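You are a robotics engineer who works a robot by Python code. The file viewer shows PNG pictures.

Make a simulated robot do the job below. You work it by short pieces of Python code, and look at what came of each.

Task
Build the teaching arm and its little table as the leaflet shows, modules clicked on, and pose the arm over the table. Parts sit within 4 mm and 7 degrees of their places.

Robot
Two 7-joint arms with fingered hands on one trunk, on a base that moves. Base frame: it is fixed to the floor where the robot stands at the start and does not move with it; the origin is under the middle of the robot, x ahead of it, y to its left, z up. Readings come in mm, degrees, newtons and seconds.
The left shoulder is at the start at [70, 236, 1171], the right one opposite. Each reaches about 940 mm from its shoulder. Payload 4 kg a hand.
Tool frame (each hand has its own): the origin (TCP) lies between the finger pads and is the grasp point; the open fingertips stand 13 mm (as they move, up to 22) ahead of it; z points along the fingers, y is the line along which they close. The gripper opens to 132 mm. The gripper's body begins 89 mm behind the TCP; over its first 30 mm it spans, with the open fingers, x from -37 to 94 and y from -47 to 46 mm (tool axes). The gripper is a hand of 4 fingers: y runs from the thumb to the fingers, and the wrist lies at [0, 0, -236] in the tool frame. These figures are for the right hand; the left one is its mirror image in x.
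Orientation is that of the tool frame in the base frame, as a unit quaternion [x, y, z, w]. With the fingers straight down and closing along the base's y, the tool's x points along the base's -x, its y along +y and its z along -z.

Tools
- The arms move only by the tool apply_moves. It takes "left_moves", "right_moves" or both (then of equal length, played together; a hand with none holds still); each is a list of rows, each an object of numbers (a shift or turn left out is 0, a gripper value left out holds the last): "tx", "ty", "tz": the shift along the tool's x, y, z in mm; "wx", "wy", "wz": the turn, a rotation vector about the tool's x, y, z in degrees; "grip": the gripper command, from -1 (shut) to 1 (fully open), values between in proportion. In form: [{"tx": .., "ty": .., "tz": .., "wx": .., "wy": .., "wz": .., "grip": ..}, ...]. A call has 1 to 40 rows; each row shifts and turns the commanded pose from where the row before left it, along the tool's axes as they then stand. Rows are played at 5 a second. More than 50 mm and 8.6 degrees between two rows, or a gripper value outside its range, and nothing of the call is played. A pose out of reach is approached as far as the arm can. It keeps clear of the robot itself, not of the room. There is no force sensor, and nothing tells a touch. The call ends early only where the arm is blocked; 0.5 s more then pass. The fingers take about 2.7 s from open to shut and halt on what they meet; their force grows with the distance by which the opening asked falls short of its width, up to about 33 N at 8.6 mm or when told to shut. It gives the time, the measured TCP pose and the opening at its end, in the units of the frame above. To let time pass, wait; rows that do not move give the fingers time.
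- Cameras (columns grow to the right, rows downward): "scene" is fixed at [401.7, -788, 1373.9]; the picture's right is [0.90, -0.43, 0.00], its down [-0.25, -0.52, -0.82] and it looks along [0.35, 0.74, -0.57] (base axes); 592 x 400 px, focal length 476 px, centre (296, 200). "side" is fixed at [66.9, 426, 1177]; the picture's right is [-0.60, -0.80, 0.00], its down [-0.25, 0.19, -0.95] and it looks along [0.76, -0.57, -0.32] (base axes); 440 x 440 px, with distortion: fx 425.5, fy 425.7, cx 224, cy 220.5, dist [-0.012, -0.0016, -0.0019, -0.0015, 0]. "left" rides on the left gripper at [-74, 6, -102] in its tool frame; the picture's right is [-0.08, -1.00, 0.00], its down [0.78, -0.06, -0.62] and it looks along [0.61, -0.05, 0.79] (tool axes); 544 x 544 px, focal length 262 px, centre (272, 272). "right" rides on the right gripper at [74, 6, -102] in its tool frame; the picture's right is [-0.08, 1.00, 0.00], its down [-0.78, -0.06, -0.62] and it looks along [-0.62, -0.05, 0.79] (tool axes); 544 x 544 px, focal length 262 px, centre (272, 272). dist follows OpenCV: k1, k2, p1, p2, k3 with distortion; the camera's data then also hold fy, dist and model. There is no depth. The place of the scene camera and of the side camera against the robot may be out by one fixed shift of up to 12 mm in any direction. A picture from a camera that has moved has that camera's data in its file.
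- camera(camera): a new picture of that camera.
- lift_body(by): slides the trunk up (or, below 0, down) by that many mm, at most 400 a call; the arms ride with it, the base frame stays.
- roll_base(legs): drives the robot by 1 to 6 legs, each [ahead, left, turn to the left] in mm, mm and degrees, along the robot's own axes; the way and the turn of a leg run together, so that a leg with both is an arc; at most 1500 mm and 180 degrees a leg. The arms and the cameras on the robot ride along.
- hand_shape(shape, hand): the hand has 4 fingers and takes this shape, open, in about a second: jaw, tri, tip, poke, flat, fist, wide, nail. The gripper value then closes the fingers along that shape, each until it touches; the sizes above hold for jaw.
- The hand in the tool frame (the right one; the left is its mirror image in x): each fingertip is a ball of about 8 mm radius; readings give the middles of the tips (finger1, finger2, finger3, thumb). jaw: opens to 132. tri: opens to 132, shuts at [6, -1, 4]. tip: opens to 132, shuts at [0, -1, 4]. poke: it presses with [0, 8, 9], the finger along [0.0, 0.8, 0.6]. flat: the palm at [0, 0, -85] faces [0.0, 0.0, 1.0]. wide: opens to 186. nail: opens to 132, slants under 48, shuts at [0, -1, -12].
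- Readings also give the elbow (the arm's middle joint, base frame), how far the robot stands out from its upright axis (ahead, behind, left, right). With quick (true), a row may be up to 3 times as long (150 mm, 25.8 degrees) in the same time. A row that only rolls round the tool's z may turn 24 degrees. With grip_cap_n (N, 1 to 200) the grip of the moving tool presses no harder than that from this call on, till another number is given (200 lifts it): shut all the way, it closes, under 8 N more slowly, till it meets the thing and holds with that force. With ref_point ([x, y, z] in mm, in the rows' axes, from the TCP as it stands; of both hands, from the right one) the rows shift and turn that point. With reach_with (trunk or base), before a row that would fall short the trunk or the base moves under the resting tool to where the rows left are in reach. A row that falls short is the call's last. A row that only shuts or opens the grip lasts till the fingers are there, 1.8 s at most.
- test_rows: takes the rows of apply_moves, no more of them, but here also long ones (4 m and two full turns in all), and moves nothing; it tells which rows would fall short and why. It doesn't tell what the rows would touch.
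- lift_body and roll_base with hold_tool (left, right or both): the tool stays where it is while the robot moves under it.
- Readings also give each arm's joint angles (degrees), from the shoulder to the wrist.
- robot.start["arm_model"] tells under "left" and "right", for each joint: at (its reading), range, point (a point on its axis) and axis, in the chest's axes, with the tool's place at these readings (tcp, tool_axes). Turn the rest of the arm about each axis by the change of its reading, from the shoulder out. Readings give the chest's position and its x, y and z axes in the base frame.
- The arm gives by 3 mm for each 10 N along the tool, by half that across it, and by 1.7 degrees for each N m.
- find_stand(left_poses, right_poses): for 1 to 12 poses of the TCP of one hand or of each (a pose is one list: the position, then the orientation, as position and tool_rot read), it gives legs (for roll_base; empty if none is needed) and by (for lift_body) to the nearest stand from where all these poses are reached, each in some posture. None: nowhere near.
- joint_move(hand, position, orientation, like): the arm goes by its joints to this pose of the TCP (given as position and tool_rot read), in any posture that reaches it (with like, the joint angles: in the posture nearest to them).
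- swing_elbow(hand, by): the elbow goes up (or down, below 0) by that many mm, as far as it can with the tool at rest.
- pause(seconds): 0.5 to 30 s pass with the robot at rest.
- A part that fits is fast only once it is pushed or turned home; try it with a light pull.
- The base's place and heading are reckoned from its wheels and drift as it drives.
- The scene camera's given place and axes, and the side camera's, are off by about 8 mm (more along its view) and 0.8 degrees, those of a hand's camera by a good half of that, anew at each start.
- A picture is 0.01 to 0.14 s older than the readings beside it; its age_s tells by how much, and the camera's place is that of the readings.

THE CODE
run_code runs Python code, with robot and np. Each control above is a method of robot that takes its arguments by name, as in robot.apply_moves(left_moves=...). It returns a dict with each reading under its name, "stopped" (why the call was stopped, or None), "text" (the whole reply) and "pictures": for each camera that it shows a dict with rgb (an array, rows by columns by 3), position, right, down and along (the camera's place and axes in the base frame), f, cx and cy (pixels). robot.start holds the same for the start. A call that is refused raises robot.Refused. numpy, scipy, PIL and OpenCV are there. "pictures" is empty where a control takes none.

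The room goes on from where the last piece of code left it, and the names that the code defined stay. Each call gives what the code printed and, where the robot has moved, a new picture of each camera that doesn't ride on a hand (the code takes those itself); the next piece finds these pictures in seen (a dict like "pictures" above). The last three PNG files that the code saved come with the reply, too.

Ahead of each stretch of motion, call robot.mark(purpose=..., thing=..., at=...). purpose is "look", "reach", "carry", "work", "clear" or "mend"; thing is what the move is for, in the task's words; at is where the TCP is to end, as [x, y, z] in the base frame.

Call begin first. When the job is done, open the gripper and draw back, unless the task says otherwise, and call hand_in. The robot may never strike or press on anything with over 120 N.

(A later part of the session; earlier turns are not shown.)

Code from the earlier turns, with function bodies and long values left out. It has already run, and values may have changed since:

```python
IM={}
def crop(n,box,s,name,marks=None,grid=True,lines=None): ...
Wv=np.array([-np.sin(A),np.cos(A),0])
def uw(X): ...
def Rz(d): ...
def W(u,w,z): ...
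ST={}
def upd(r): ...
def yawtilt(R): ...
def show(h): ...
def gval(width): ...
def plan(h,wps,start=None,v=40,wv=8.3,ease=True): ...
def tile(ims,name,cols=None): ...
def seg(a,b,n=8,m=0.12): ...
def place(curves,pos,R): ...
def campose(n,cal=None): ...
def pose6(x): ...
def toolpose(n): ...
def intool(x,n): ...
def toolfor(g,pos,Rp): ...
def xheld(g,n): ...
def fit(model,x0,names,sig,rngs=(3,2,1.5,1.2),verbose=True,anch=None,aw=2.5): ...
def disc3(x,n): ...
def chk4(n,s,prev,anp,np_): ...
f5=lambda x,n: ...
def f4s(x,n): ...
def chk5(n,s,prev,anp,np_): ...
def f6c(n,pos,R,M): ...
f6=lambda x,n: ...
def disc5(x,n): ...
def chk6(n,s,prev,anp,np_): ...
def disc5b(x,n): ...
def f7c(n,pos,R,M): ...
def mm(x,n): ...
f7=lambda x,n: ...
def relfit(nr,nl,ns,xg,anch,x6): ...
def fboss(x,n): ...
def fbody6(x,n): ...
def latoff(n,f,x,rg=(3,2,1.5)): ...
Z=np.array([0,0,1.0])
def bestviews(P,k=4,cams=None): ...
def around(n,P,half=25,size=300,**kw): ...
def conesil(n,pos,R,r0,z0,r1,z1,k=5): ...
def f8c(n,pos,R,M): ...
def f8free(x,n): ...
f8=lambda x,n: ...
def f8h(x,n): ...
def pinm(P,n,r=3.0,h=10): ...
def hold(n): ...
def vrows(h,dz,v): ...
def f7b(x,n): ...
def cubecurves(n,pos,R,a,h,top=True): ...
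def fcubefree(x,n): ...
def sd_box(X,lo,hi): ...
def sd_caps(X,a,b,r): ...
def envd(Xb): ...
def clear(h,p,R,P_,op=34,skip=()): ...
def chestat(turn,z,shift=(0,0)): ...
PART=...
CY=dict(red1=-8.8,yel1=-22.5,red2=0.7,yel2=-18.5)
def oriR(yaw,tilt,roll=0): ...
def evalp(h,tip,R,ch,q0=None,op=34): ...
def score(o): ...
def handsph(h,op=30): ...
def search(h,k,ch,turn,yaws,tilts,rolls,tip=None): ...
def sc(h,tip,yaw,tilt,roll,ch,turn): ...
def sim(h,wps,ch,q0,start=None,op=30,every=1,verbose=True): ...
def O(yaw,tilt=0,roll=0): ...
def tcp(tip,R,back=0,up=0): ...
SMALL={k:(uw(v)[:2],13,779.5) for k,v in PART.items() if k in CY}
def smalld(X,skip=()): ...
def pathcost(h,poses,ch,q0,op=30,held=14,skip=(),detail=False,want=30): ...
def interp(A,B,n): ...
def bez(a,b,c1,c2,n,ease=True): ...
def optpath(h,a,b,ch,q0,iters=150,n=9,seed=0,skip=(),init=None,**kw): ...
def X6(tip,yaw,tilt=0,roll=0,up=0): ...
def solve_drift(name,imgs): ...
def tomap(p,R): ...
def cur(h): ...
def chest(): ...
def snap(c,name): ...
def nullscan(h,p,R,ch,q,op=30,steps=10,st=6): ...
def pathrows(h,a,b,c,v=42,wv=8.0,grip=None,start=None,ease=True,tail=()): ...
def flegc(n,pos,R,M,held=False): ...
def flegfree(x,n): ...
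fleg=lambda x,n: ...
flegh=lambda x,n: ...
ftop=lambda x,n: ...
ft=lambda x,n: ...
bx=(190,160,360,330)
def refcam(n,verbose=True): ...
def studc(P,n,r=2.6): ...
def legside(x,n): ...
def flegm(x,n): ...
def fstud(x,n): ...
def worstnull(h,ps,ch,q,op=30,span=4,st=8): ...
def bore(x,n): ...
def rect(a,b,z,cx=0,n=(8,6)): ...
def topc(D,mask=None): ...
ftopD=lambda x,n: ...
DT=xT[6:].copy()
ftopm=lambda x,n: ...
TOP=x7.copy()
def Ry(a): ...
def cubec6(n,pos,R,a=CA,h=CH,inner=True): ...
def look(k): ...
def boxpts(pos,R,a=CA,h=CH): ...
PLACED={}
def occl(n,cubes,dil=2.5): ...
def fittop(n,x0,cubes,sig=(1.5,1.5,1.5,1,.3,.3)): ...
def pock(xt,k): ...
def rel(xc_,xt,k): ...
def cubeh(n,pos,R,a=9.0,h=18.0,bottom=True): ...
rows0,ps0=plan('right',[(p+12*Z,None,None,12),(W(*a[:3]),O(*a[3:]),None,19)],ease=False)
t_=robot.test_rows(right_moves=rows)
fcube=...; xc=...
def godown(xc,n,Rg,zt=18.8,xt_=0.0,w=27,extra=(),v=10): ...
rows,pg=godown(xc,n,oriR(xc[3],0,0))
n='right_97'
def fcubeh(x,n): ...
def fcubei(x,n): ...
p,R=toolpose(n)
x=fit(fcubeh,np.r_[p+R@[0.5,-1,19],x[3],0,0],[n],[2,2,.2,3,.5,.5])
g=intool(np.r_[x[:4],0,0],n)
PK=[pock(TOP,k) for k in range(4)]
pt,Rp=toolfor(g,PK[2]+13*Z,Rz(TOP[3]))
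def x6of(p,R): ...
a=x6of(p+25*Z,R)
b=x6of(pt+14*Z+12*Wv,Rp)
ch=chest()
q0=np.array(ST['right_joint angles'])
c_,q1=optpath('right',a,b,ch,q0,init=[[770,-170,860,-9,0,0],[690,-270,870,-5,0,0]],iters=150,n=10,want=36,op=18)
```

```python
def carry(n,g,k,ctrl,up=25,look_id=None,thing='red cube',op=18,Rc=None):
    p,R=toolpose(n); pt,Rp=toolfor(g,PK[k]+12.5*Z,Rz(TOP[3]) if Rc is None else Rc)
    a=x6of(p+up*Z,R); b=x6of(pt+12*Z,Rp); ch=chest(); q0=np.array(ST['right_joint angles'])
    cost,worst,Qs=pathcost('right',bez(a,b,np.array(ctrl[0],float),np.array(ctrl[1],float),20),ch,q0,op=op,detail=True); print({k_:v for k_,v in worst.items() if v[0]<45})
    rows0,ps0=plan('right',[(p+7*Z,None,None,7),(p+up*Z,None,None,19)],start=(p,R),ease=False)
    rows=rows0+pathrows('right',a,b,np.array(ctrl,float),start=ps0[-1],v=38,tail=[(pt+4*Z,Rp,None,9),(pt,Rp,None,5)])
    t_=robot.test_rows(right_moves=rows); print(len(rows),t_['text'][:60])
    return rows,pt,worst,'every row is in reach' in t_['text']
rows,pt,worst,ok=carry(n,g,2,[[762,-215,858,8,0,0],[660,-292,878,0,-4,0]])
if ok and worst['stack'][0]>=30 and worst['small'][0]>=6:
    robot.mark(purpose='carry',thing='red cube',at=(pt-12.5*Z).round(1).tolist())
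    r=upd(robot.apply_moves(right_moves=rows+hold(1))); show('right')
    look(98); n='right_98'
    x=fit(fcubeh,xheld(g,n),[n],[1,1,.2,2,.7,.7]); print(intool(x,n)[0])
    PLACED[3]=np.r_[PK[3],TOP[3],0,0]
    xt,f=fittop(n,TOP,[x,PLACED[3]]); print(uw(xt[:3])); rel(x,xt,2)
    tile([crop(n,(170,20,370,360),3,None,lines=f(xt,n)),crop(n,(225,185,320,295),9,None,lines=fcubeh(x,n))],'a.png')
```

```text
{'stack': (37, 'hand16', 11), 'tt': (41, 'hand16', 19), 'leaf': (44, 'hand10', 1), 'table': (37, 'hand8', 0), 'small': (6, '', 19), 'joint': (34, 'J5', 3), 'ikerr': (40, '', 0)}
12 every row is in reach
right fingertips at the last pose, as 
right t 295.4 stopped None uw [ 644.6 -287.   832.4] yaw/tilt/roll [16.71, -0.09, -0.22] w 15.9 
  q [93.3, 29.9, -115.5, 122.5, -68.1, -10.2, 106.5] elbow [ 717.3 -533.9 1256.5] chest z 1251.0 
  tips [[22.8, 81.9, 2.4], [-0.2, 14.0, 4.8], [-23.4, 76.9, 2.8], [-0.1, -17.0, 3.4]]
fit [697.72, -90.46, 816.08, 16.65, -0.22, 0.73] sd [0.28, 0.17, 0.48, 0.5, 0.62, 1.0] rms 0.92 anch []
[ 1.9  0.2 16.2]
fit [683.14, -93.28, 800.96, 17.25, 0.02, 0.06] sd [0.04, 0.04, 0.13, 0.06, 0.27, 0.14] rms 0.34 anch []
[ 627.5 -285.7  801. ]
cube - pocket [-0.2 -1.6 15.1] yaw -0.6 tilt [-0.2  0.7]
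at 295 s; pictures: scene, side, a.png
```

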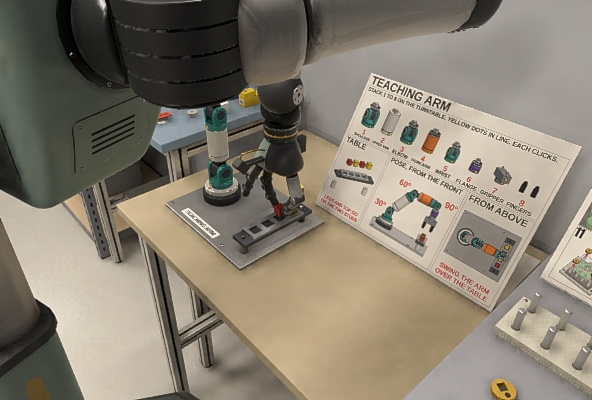

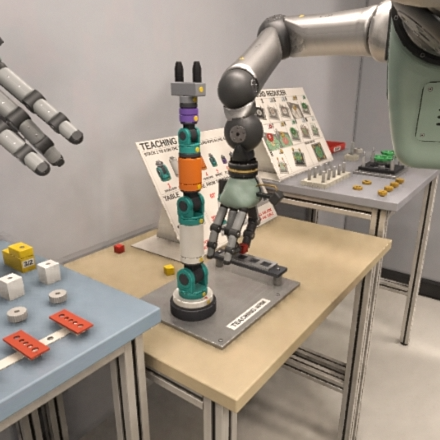

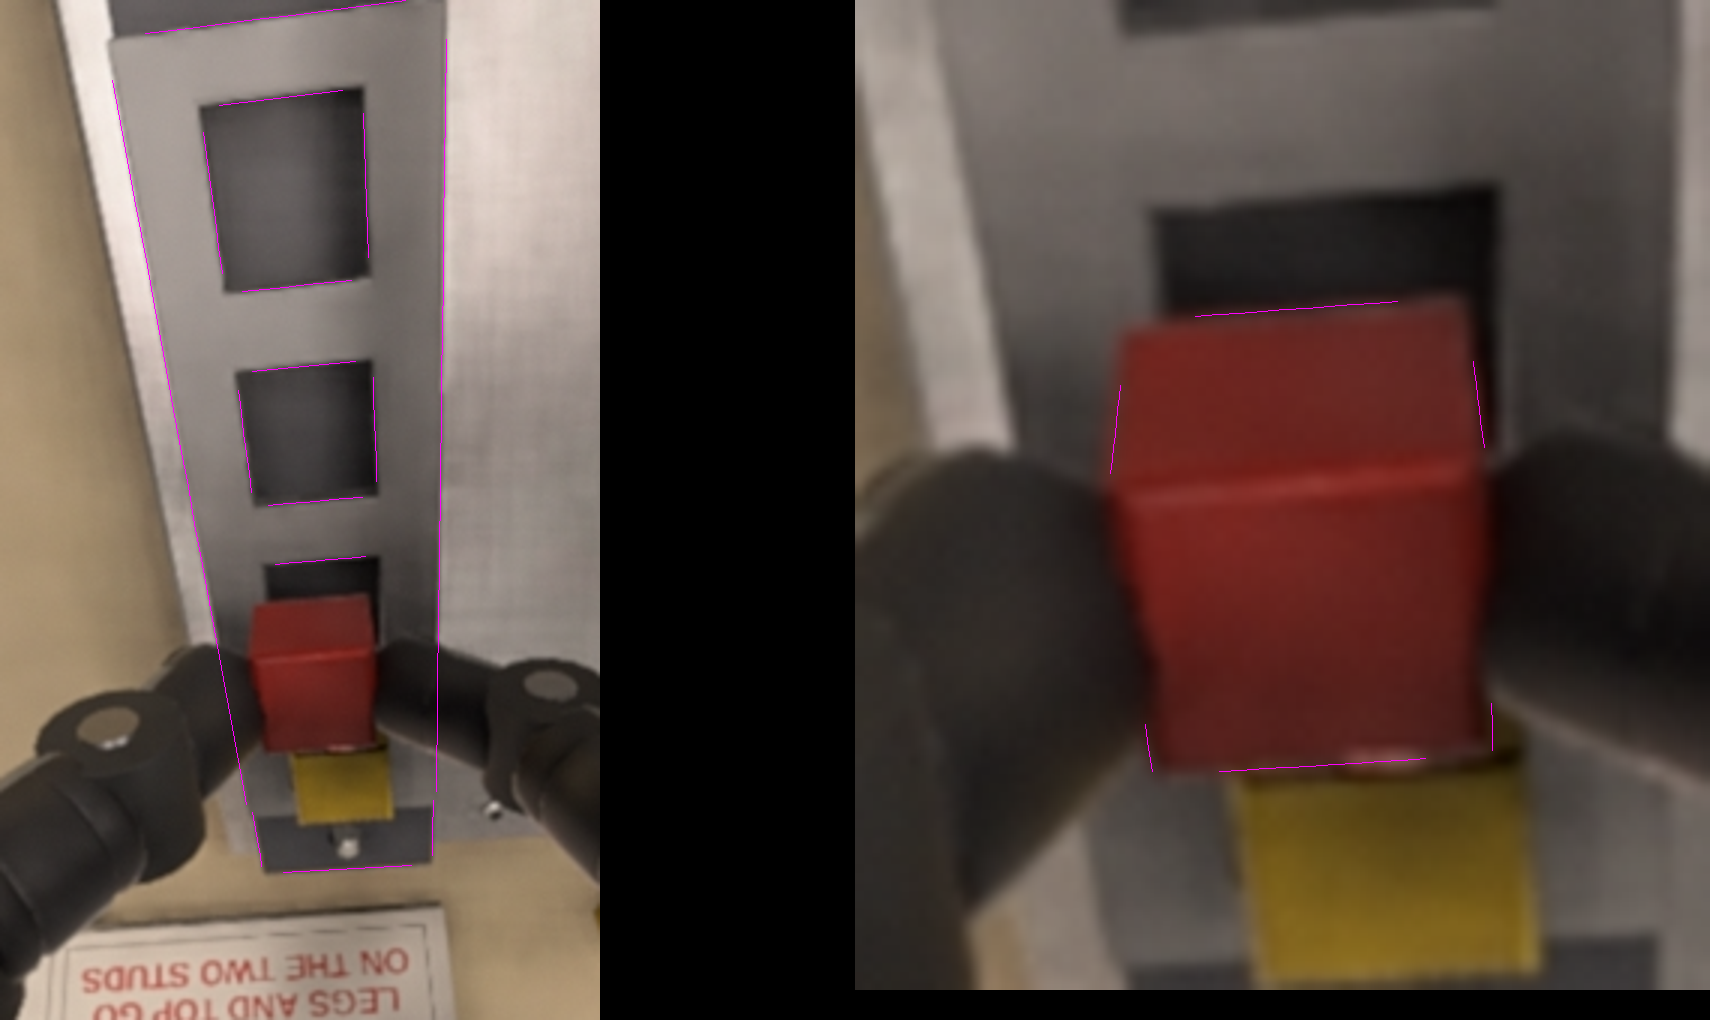

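```python
def lowerin(d,dz):
    p,R=cur('right'); d=Rz(TOP[3])@np.r_[d,0]
    rows,_=plan('right',[(p+d-3.5*Z,None,None,5),(p+d-(dz-6.4)*Z,None,None,4.1),(p+d-dz*Z,None,None,2.2)],ease=False)
    r=upd(robot.apply_moves(right_moves=rows+hold(1))); show('right')
def rows_of(n,ch_=0):
    im=IM[n][1]['rgb'].astype(int); col=im[195:290,268:276].mean(1); yl=(col[:,0]-col[:,2]); return np.where(yl>25)[0][[0,-1]]+195
lowerin([-0.6,1.6],13.0)
look(99); n='right_99'
x=fit(fcubei,xheld(g,n),[n],[1,1,.2,2,.7,.7]); print(intool(x,n)[0])
xt,f=fittop(n,xt,[x,PLACED[3]]); print(uw(xt[:3])); rel(x,xt,2); print(rows_of('right_98'),rows_of(n))
tile([crop(n,(215,170,325,300),7,None),around('side_99',PK[2]+10*Z,30,500),around('scene_99',PK[2]+10*Z,30,500)],'a.png',2)
```

```text
right t 296.9 stopped None uw [ 644.6 -284.1  819.5] yaw/tilt/roll [16.71, -0.09, -0.22] w 15.9 
  q [91.7, 29.3, -116.1, 120.9, -67.3, -11.5, 105.5] elbow [ 720.4 -530.4 1249.8] chest z 1251.0 
  tips [[22.8, 81.9, 2.4], [-0.2, 14.0, 4.8], [-23.4, 76.9, 2.8], [-0.1, -17.0, 3.4]]
fit [698.82, -88.65, 801.2, 14.66, -0.31, 0.08] sd [0.25, 0.19, 0.25, 0.73, 0.65, 0.69] rms 0.45 anch []
[-0.5 -0.  18.4]
fit [682.05, -93.84, 800.91, 17.38, 0.03, 0.06] sd [0.04, 0.03, 0.12, 0.04, 0.25, 0.13] rms 0.31 anch []
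[ 626.3 -285.9  800.9]
cube - pocket [ 2.6 -0.1  0.3] yaw -2.7 tilt [-0.3  0.1]
[219 289] [219 289]
at 297 s; pictures: scene, side, a.png
```

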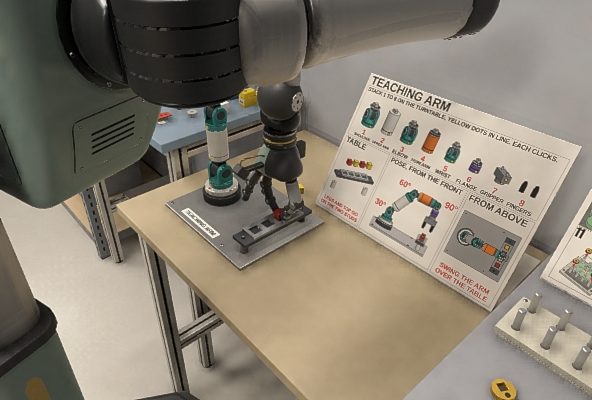

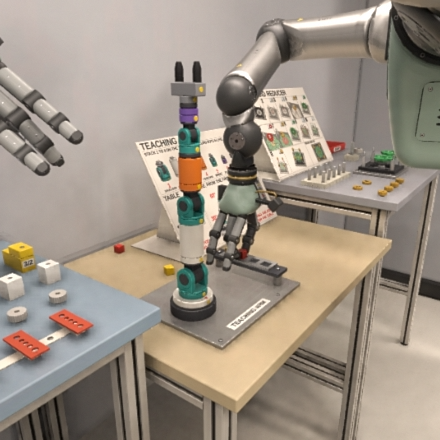

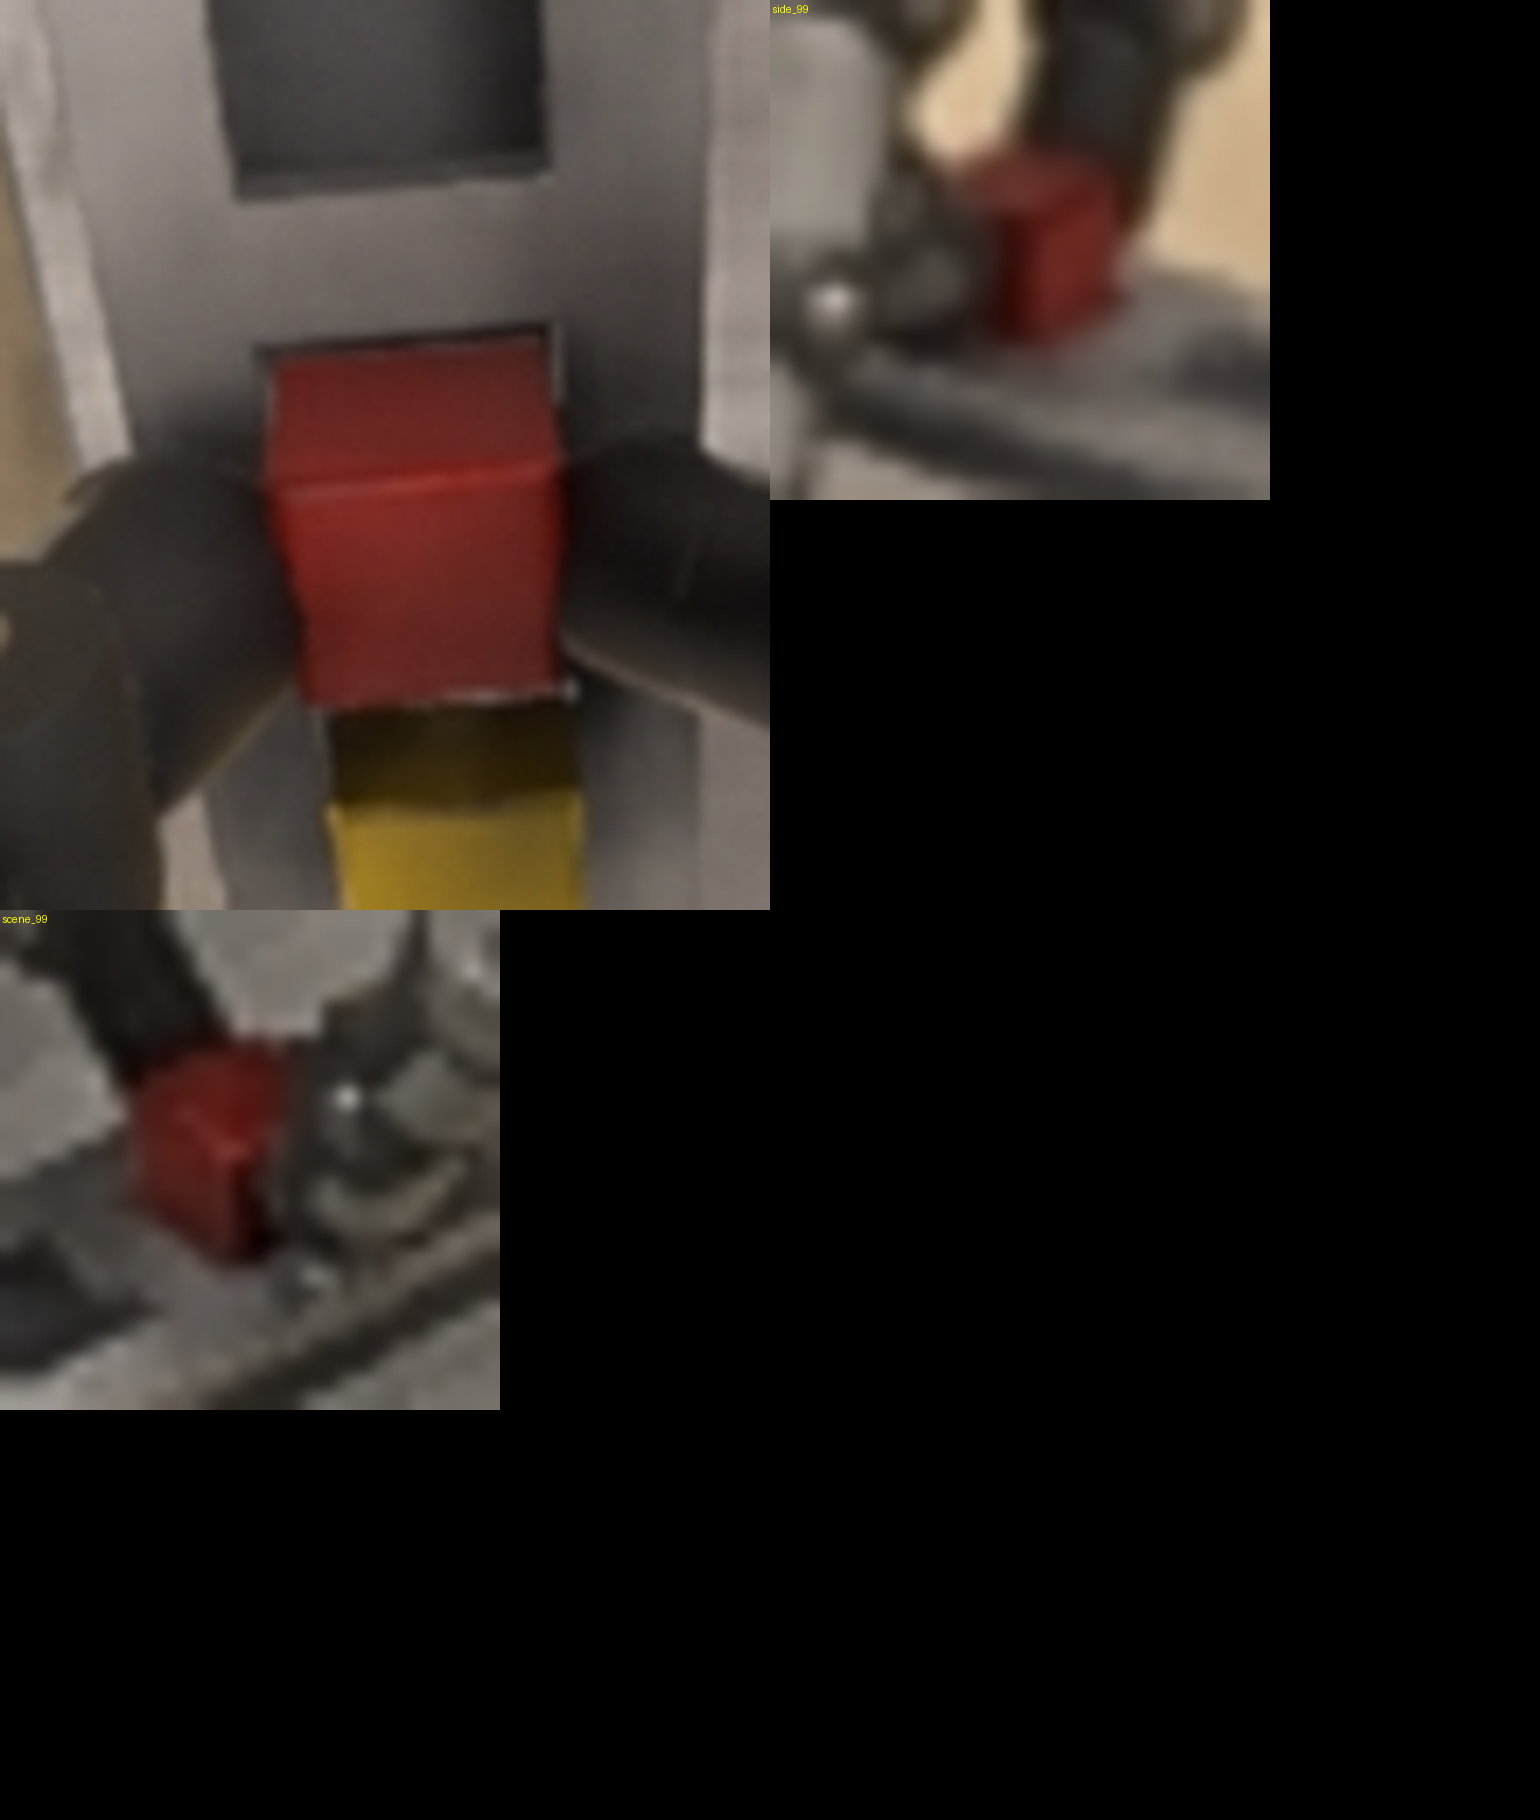

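```python
r=upd(robot.apply_moves(right_moves=[dict(tx=0.6,tz=1.2),dict(tx=0.0)]))
p,R=cur('right'); robot.mark(purpose='clear',thing='red cube',at=(p+28*Z).round(1).tolist())
r=upd(robot.apply_moves(right_moves=[dict(grip=gval(30))],grip_cap_n=20)); show('right')
look(100); n='right_100'
x=fit(fcubei,np.r_[pock(xt,2),xt[3],0,0],[n],[1,1,1,2,1,1]); xt,f=fittop(n,xt,[x,PLACED[3]]); rel(x,xt,2); PLACED[2]=np.r_[PK[2],TOP[3],0,0]
crop(n,(200,150,340,340),5,'a.png')
SMALL['c2']=(uw(PK[2])[:2],13,819)
ch=chest(); q0=np.array(ST['right_joint angles'])
xy=fit(fcube,[*PART['yel1'][:2],761,16.7+CY['yel1'],0,0],['right_95'],[3,3,.3,5,.05,.05],rngs=(5,4,3,2,1.5,1.2)); print(uw(xy[:3]),xy[3]-16.7)
tipY=np.r_[xy[:2],775.5]
for yw in (xy[3]-16.7,xy[3]-16.7+90):
  for tl_ in (0,5,10):
    s,o=sc('right',tipY,yw,tl_,0,ch,16); print(round(yw),tl_,round(s),None if o is None else (o[0].round().tolist(),{a:b for a,b in o[1].items() if b[0]<45}))
    s,o=sc('right',tipY+35*Z,yw,tl_,0,ch,16); print('   up',round(s),None if o is None else ({a:b for a,b in o[1].items() if b[0]<45}))
```

```text
right t 298.9 stopped None uw [ 644.6 -285.6  818.6] yaw/tilt/roll [16.71, -0.09, -0.22] w 32.3 
  q [91.6, 29.1, -116.1, 120.9, -67.2, -11.6, 105.6] elbow [ 722.5 -529.3 1245.1] chest z 1251.0 
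  tips [[23.1, 96.3, -7.4], [-1.1, 23.4, 5.0], [-23.3, 97.1, -7.8], [-0.1, -24.9, 3.1]]
fit [693.04, -88.54, 801.59, 17.39, -0.07, -0.31] sd [0.57, 0.26, 0.89, 0.66, 0.92, 1.06] rms 0.35 anch []
fit [682.33, -92.89, 801.8, 17.42, 0.26, -0.57] sd [0.14, 0.05, 0.18, 0.05, 0.34, 0.17] rms 0.29 anch []
cube - pocket [-3.5  0.9 -0.3] yaw -0.0 tilt [-0.1 -0.3]
fit [796.29, 33.55, 760.91, -6.53, -0.0, -0.0] sd [0.15, 0.12, 0.29, 0.87, 0.05, 0.05] rms 0.18 anch []
[ 772.3 -196.7  760.9] -23.226229443851054
-23 0 22 ([85.0, 16.0, -112.0, 82.0, -66.0, -2.0, 106.0], {'leaf': (22, 'hand11'), 'table': (5, 'hand8')})
   up 36 {'leaf': (36, 'hand12'), 'table': (40, 'hand8')}
-23 5 24 ([85.0, 14.0, -112.0, 84.0, -68.0, -7.0, 110.0], {'stack': (44, 'hand4'), 'leaf': (24, 'hand11'), 'table': (5, 'hand8')})
   up 36 {'stack': (44, 'hand4'), 'leaf': (36, 'hand12'), 'table': (40, 'hand8')}
-23 10 25 ([85.0, 12.0, -113.0, 86.0, -70.0, -12.0, 114.0], {'stack': (35, 'hand4'), 'leaf': (25, 'hand11'), 'table': (5, 'hand8')})
   up 35 {'stack': (35, 'hand4'), 'leaf': (36, 'hand12'), 'table': (40, 'hand8')}
67 0 17 ([86.0, 15.0, -115.0, 82.0, -64.0, -0.0, 18.0], {'stack': (38, 'hand20'), 'tt': (17, 'hand20'), 'leaf': (25, 'hand10'), 'table': (5, 'hand8')})
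   up 17 {'stack': (38, 'hand20'), 'tt': (17, 'hand20'), 'leaf': (24, 'hand10'), 'table': (35, 'hand8')}
67 5 17 ([85.0, 20.0, -113.0, 87.0, -61.0, -5.0, 17.0], {'stack': (38, 'hand20'), 'tt': (17, 'hand20'), 'leaf': (21, 'hand10'), 'table': (5, 'hand8')})
   up 17 {'stack': (38, 'hand20'), 'tt': (17, 'hand20'), 'leaf': (20, 'hand10'), 'table': (35, 'hand8')}
67 10 17 ([84.0, 24.0, -111.0, 92.0, -57.0, -9.0, 16.0], {'stack': (39, 'hand20'), 'tt': (18, 'hand20'), 'leaf': (17, 'hand10'), 'table': (5, 'hand8')})
   up 16 {'stack': (39, 'hand20'), 'tt': (18, 'hand20'), 'leaf': (16, 'hand10'), 'table': (35, 'hand8')}
at 299 s; pictures: scene, side, a.png
```

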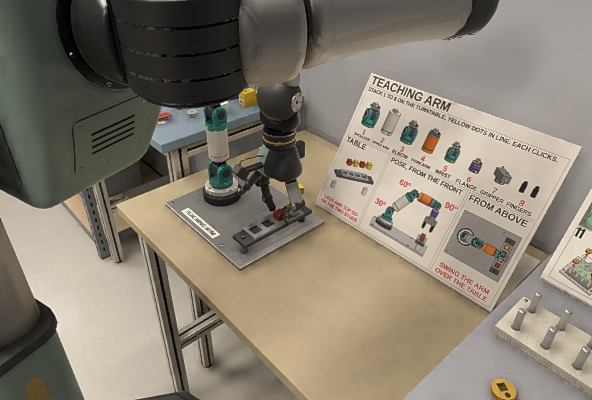

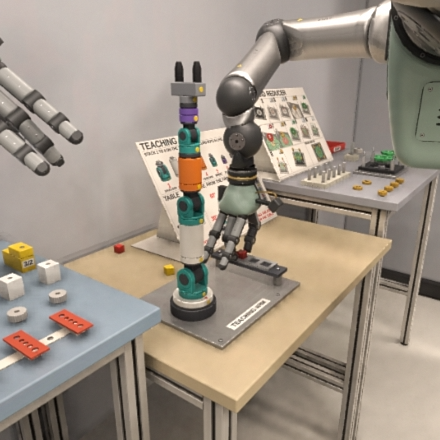

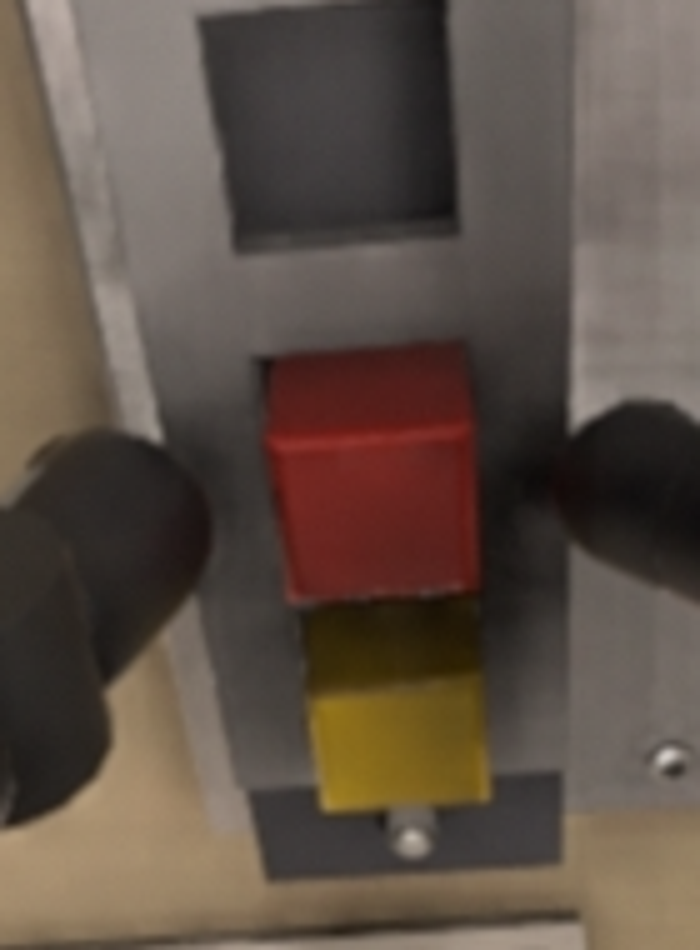

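```python
def fetch(tip,yw,tl,rl,ctrl,up=30,rise=30,w=32):
    p,R=cur('right'); a=x6of(p+rise*Z,R); b=X6(tip,yw,tl,rl,up); ch=chest(); q0=np.array(ST['right_joint angles'])
    cost,worst,Qs=pathcost('right',bez(a,b,np.array(ctrl[0],float),np.array(ctrl[1],float),24),ch,q0,op=w,held=6,detail=True); print({k_:v for k_,v in worst.items() if v[0]<45},Qs[-1].round())
    rows0,ps0=plan('right',[(p+11*Z,None,None,12),(p+rise*Z,None,None,22)],ease=False)
    rows=rows0+pathrows('right',a,b,np.array(ctrl,float),start=ps0[-1],v=38,grip=gval(w))
    t_=robot.test_rows(right_moves=rows); print(len(rows),t_['text'][:30])
    return rows,W(*b[:3]),worst,'every row is in reach' in t_['text']
rows,pe,worst,ok=fetch(tipY,-23.2,0,0,[[665,-290,875,-3,-2,0],[765,-212,862,-5,0,0]])
if ok and worst['stack'][0]>=30 and worst['leaf'][0]>=25 and worst['small'][0]>=10:
    robot.mark(purpose='reach',thing='yellow cube',at=pe.round(1).tolist())
    r=upd(robot.apply_moves(right_moves=rows+hold(2))); show('right')
    look(101); n='right_101'
    xc=fit(fcube,xy,[n],[3,3,1,5,.05,.05],rngs=(5,4,3,2,1.5,1.2)); print(uw(xc[:3]),xc[3]-16.7,intool(xc,n)[0])
    tile([crop(n,(0,0,544,544),1.4,None),around(n,xc[:3]+9*Z,25,760,lines=fcube(xc,n))],'a.png')
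```

```text
{'stack': (41, 'hand16', 6), 'leaf': (34, 'hand12', 21), 'table': (35, 'hand8', 23), 'small': (17, '', 23), 'joint': (37, 'J5', 5), 'ikerr': (40, '', 0)} [  85.   17. -106.   84.  -72.   -3.  106.]
9 every row is in reach
right fi
right t 301.3 stopped None uw [ 770.1 -195.1  811. ] yaw/tilt/roll [-6.27, -0.07, 0.35] w 32.8 
  q [89.8, 16.5, -112.6, 86.9, -67.0, 0.8, 110.2] elbow [ 721.4 -455.1 1233.5] chest z 1247.3 
  tips [[23.5, 101.7, -11.8], [-1.1, 23.4, 5.0], [-23.7, 101.5, -12.4], [-0.1, -24.9, 3.1]]
fit [797.8, 34.7, 760.96, -5.85, 0.0, -0.0] sd [0.31, 0.09, 0.58, 0.74, 0.05, 0.05] rms 0.31 anch []
[ 774.1 -196.   761. ] -22.5497707907625 [-3.7  0.2 50. ]
at 301 s; pictures: scene, side, a.png
```

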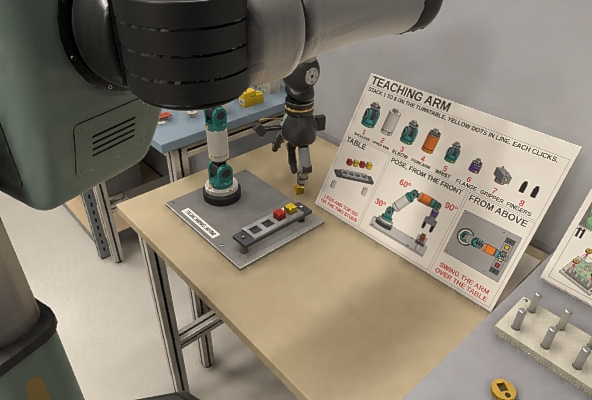

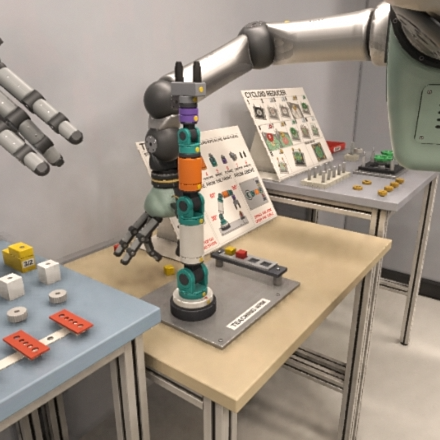

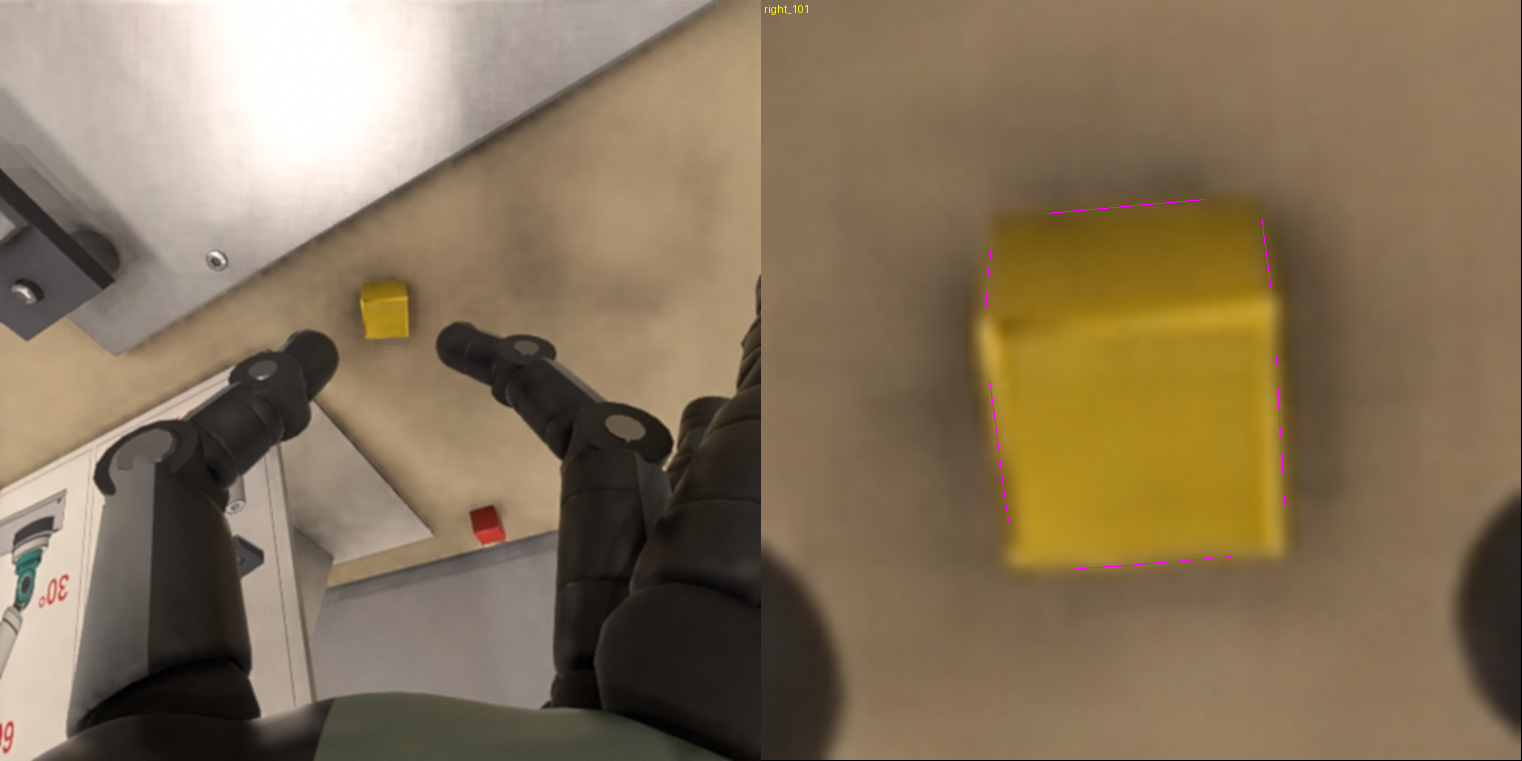

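```python
xc[2]=761.2
rows,pg=godown(xc,n,oriR(xc[3]-0.3,0,0),zt=18.6)
robot.mark(purpose='reach',thing='yellow cube',at=pg.round(1).tolist())
r=upd(robot.apply_moves(right_moves=rows+hold(1))); show('right')
look(102); n='right_102'
x=fit(fcube,xc,[n],[2,2,2,3,.05,.05],rngs=(4,3,2,1.5,1.2)); print(uw(x[:3]),x[3]-16.7,intool(x,n)[0])
crop(n,(150,160,360,330),4,'a.png',lines=fcube(x,n))
```

```text
right t 302.6 stopped None uw [ 775.9 -195.7  779.4] yaw/tilt/roll [-5.81, -0.04, -0.22] w 27.6 
  q [87.0, 14.7, -115.2, 82.0, -63.9, 0.7, 107.2] elbow [ 719.8 -441.8 1221.2] chest z 1250.1 
  tips [[23.1, 100.9, -11.2], [0.3, 22.4, 4.2], [-23.6, 100.9, -10.4], [-0.3, -24.2, 4.0]]
fit [798.18, 34.44, 759.69, -8.01, 0.0, -0.01] sd [0.27, 0.08, 0.43, 0.61, 0.05, 0.05] rms 0.25 anch []
[ 774.4 -196.4  759.7] -24.707344510571687 [ 1.  -1.  20.4]
at 303 s; pictures: scene, side, a.png
```

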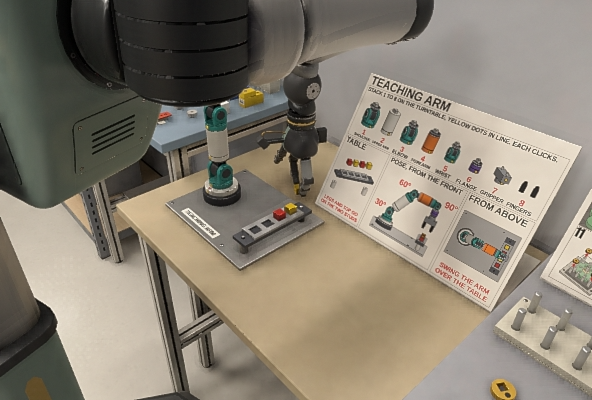

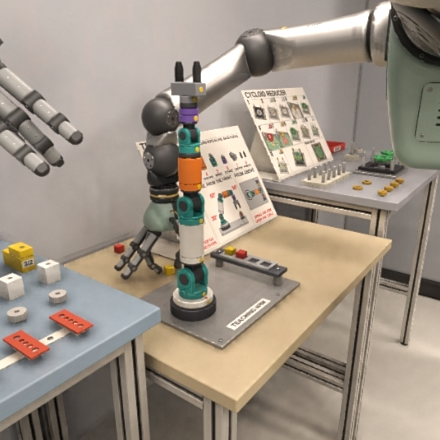

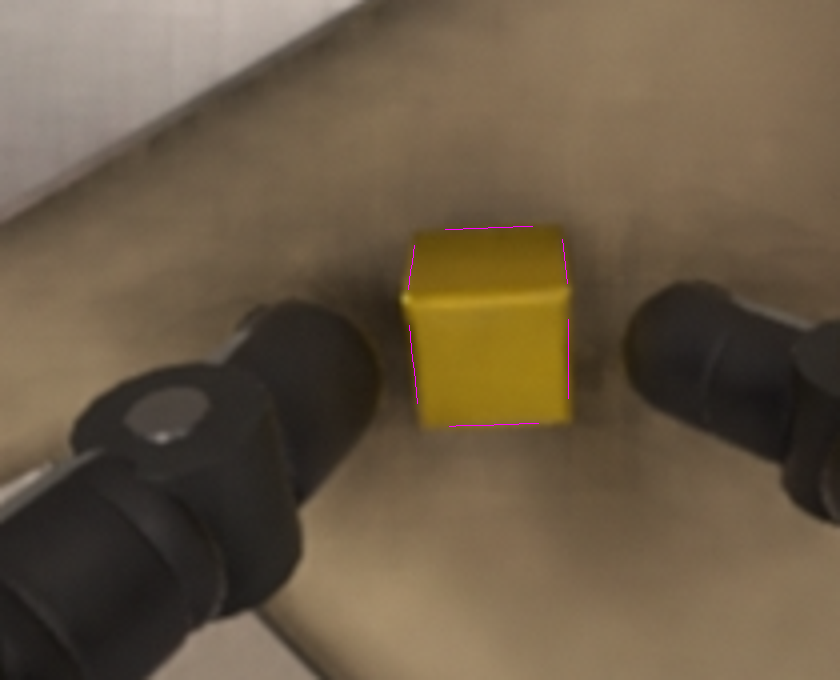

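```python
r=upd(robot.apply_moves(right_moves=[dict(tx=1.3,tz=0.9),dict(grip=gval(8))],grip_cap_n=8)); show('right')
look(103); n='right_103'
p,R=toolpose(n); x=fit(fcubeh,np.r_[p+R@[0.5,-1,18.6],x[3]+1,0,0],[n],[2,2,.2,3,.5,.5]); print(uw(x[:3]),x[3]-16.7,intool(x,n)[0])
g=intool(np.r_[x[:4],0,0],n); SMALL.pop('yel1',None)
im0=crop(n,(225,185,320,295),6,None,lines=fcubeh(x,n))
rows,pt,worst,ok=carry(n,g,1,[[758,-212,865,-5,0,0],[640,-296,885,0,-3,0]])
if ok and 12<ST['right_gripper_width']<18 and worst['stack'][0]>=30 and worst['small'][0]>=4 and worst['leaf'][0]>=25:
    robot.mark(purpose='carry',thing='yellow cube',at=(pt-12.5*Z).round(1).tolist())
    r=upd(robot.apply_moves(right_moves=rows+hold(1))); show('right')
    look(104); n='right_104'
    x=fit(fcubeh,xheld(g,n),[n],[1,1,.2,2,.7,.7]); print(intool(x,n)[0])
    xt,f=fittop(n,TOP,[x,PLACED[3],PLACED[2]]); print(uw(xt[:3])); rel(x,xt,1); rel(xheld(g,n),xt,1)
    tile([crop(n,(170,20,370,360),2,None,lines=f(xt,n)),crop(n,(225,185,320,295),6,None,lines=fcubeh(x,n)),im0],'a.png')
```

```text
right t 304.3 stopped None uw [ 774.2 -195.7  778.3] yaw/tilt/roll [-5.81, -0.04, -0.22] w 14.4 
  q [86.9, 14.6, -115.2, 82.2, -63.9, 0.5, 107.4] elbow [ 717.7 -439.4 1218.4] chest z 1250.1 
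  tips [[22.7, 91.8, -3.3], [-0.5, 14.9, 4.4], [-22.5, 91.1, -3.3], [0.0, -16.3, 3.3]]
fit [796.89, 35.06, 760.92, -7.56, -0.12, -0.29] sd [0.17, 0.15, 0.23, 0.66, 0.51, 0.57] rms 0.48 anch []
[ 773.3 -195.4  760.9] -24.26294113573406 [-0.3  0.5 18.5]
{'stack': (33, 'hand16', 11), 'tt': (42, 'hand20', 19), 'leaf': (36, 'hand11', 0), 'table': (38, 'hand12', 0), 'small': (6, '', 19), 'joint': (35, 'J5', 6), 'ikerr': (40, '', 0)}
12 every row is in reach
right fingertips at the last pose, as 
right t 307.4 stopped None uw [ 614.9 -287.1  831. ] yaw/tilt/roll [18.92, 0.13, -0.26] w 13.8 
  q [92.1, 27.8, -116.1, 126.4, -68.5, -13.2, 110.1] elbow [ 720.3 -521.4 1252.6] chest z 1255.2 
  tips [[23.2, 79.1, 3.5], [-0.5, 14.9, 4.4], [-22.9, 82.5, 2.0], [0.0, -16.3, 3.3]]
fit [667.59, -98.44, 816.13, 17.91, -0.42, 0.53] sd [0.25, 0.19, 0.42, 0.56, 0.7, 0.92] rms 1.42 anch []
[ 2.5  1.  14.7]
fit [682.73, -93.52, 800.99, 17.32, 0.03, 0.06] sd [0.05, 0.05, 0.15, 0.05, 0.27, 0.13] rms 0.3 anch []
[ 627.1 -285.8  801. ]
cube - pocket [-1.  -0.2 15.1] yaw 0.6 tilt [-0.4  0.5]
cube - pocket [ 1.8 -0.6 11.3] yaw -0.2 tilt [-0.  -0.1]
at 307 s; pictures: scene, side, a.png
```

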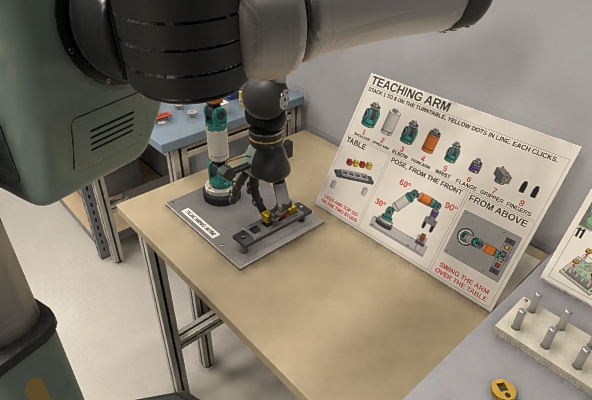

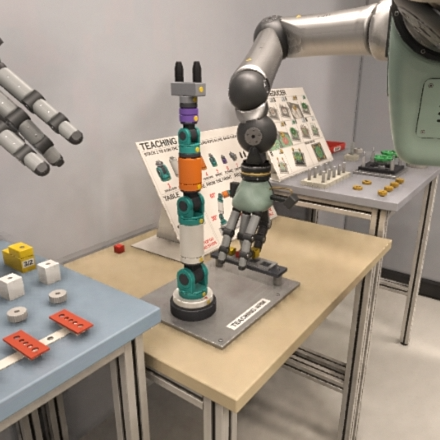

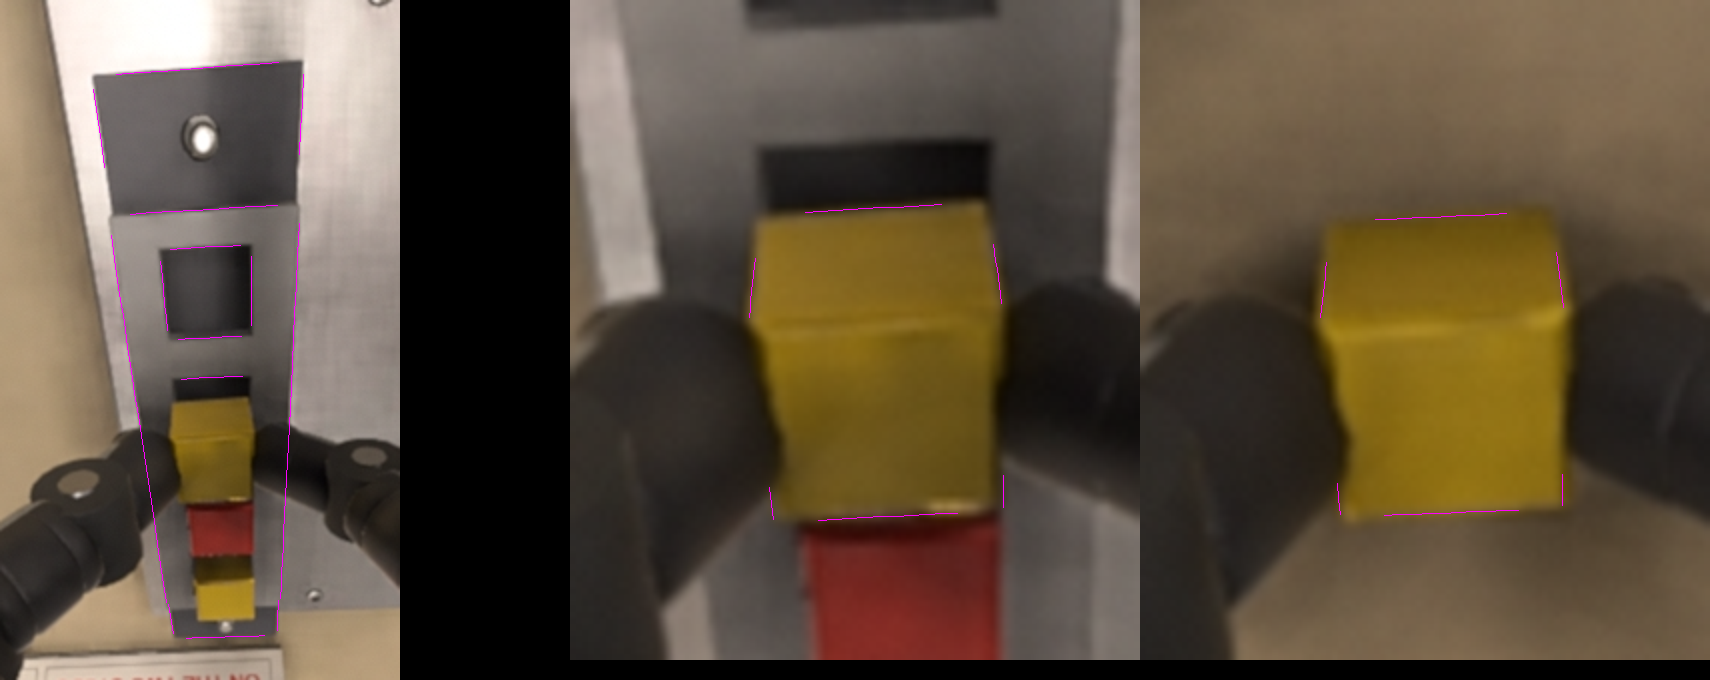

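```python
def wire(x,a=9,h=18):
    P=boxpts(*pose6(x),a,h); E=[(0,1),(2,3),(4,5),(6,7),(0,2),(2,6),(6,4),(4,0),(1,3),(3,7),(7,5),(5,1)]; return [P[list(e)] for e in E]
ims=[]
for nm in ('scene_104','side_104'):
    C=topc(DT); keep=[C[i] for i in (3,5,6,8,9,11,12,13,14,15)]
    ff=lambda x,n: place(keep,*pose6(x))
    xs=fit(ff,xt,[nm],[1.5,1.5,1.5,.05,.05,.05],rngs=(2,1.5,1.2)); print(nm,uw(xs[:3])-uw(xt[:3]))
    ims.append(around(nm,PK[1]+15*Z,30,450))
    for hyp in (x,xheld(g,n)):
        h_=hyp.copy(); h_[:3]+=xs[:3]-xt[:3]
        ims.append(around(nm,PK[1]+15*Z,30,450,lines=wire(h_)+place(C[12:16],*pose6(xs))))
tile(ims,'a.png',3)
```

```text
fit [683.61, -95.1, 800.93, 17.29, 0.03, 0.1] sd [0.51, 1.42, 1.19, 0.06, 0.05, 0.07] rms 0.58 anch []
scene_104 [ 0.4 -1.8 -0.1]
fit [682.8, -92.35, 800.56, 17.33, 0.02, 0.07] sd [1.11, 1.12, 0.74, 0.05, 0.05, 0.05] rms 0.51 anch []
side_104 [ 0.4  1.1 -0.4]
at 307 s; pictures: a.png
```

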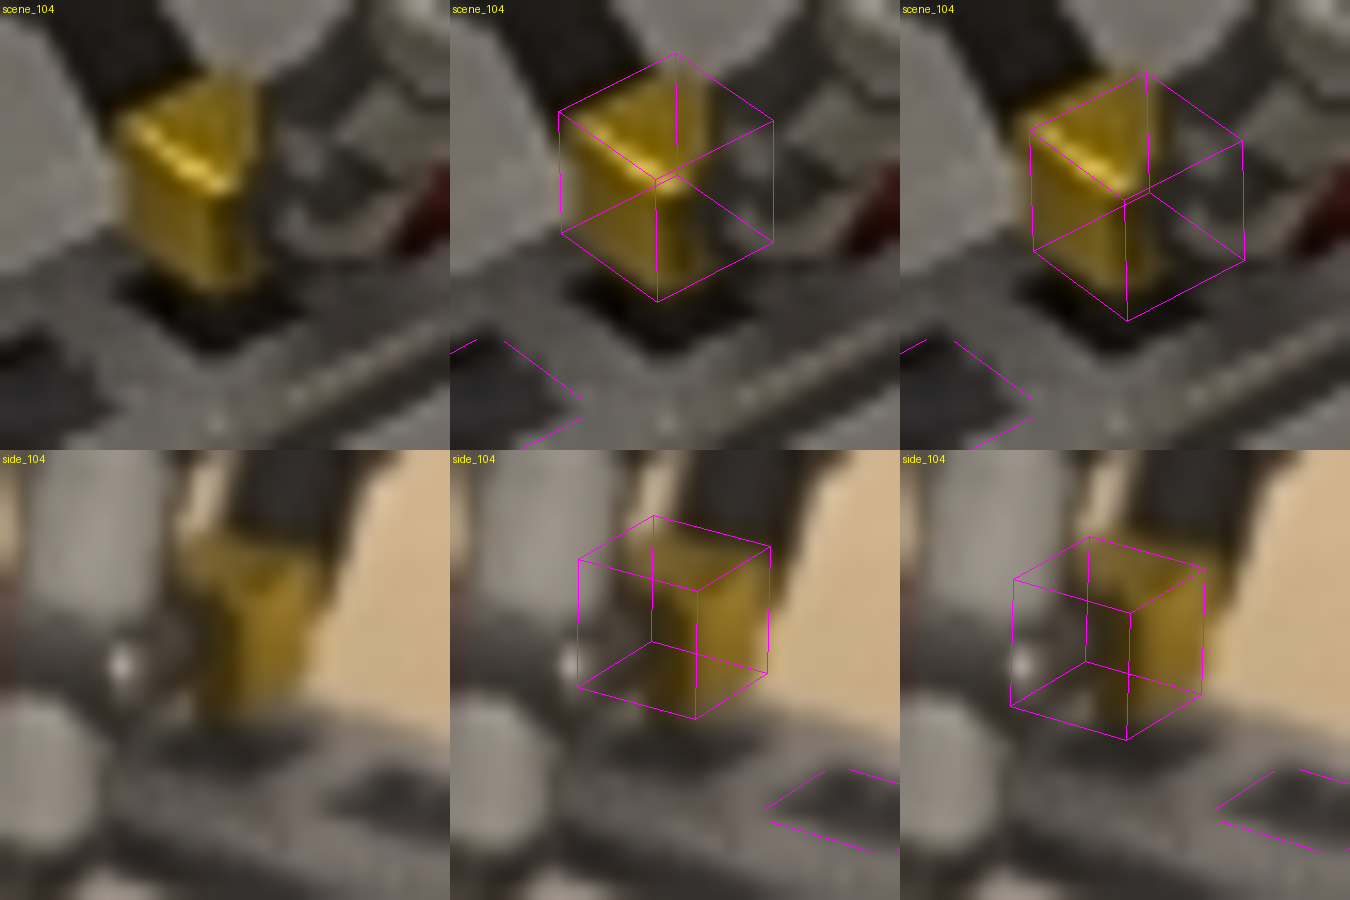

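```python
lowerin([-0.6,0.3],12.4)
look(105); n='right_105'
xt,f=fittop(n,xt,[xheld(g,n),PLACED[3],PLACED[2]]); print(uw(xt[:3])); rel(xheld(g,n),xt,1)
tile([crop(n,(215,170,325,300),6,None),around('side_105',PK[1]+10*Z,30,500),around('scene_105',PK[1]+10*Z,30,500)],'a.png',3)
```

```text
right t 308.6 stopped None uw [ 614.  -286.9  819. ] yaw/tilt/roll [18.92, 0.02, -0.24] w 13.8 
  q [90.6, 27.6, -116.8, 125.1, -67.7, -14.6, 109.0] elbow [ 722.8 -519.7 1243.1] chest z 1255.2 
  tips [[23.2, 79.1, 3.5], [-0.5, 14.9, 4.4], [-22.9, 82.5, 2.0], [0.0, -16.3, 3.3]]
fit [682.83, -94.31, 802.34, 17.3, 0.18, 0.02] sd [0.05, 0.04, 0.13, 0.05, 0.28, 0.13] rms 0.34 anch []
[ 626.9 -286.6  802.3]
cube - pocket [ 1.5 -0.7 -0.3] yaw -0.2 tilt [ 0.1 -0.1]
at 309 s; pictures: scene, side, a.png
```

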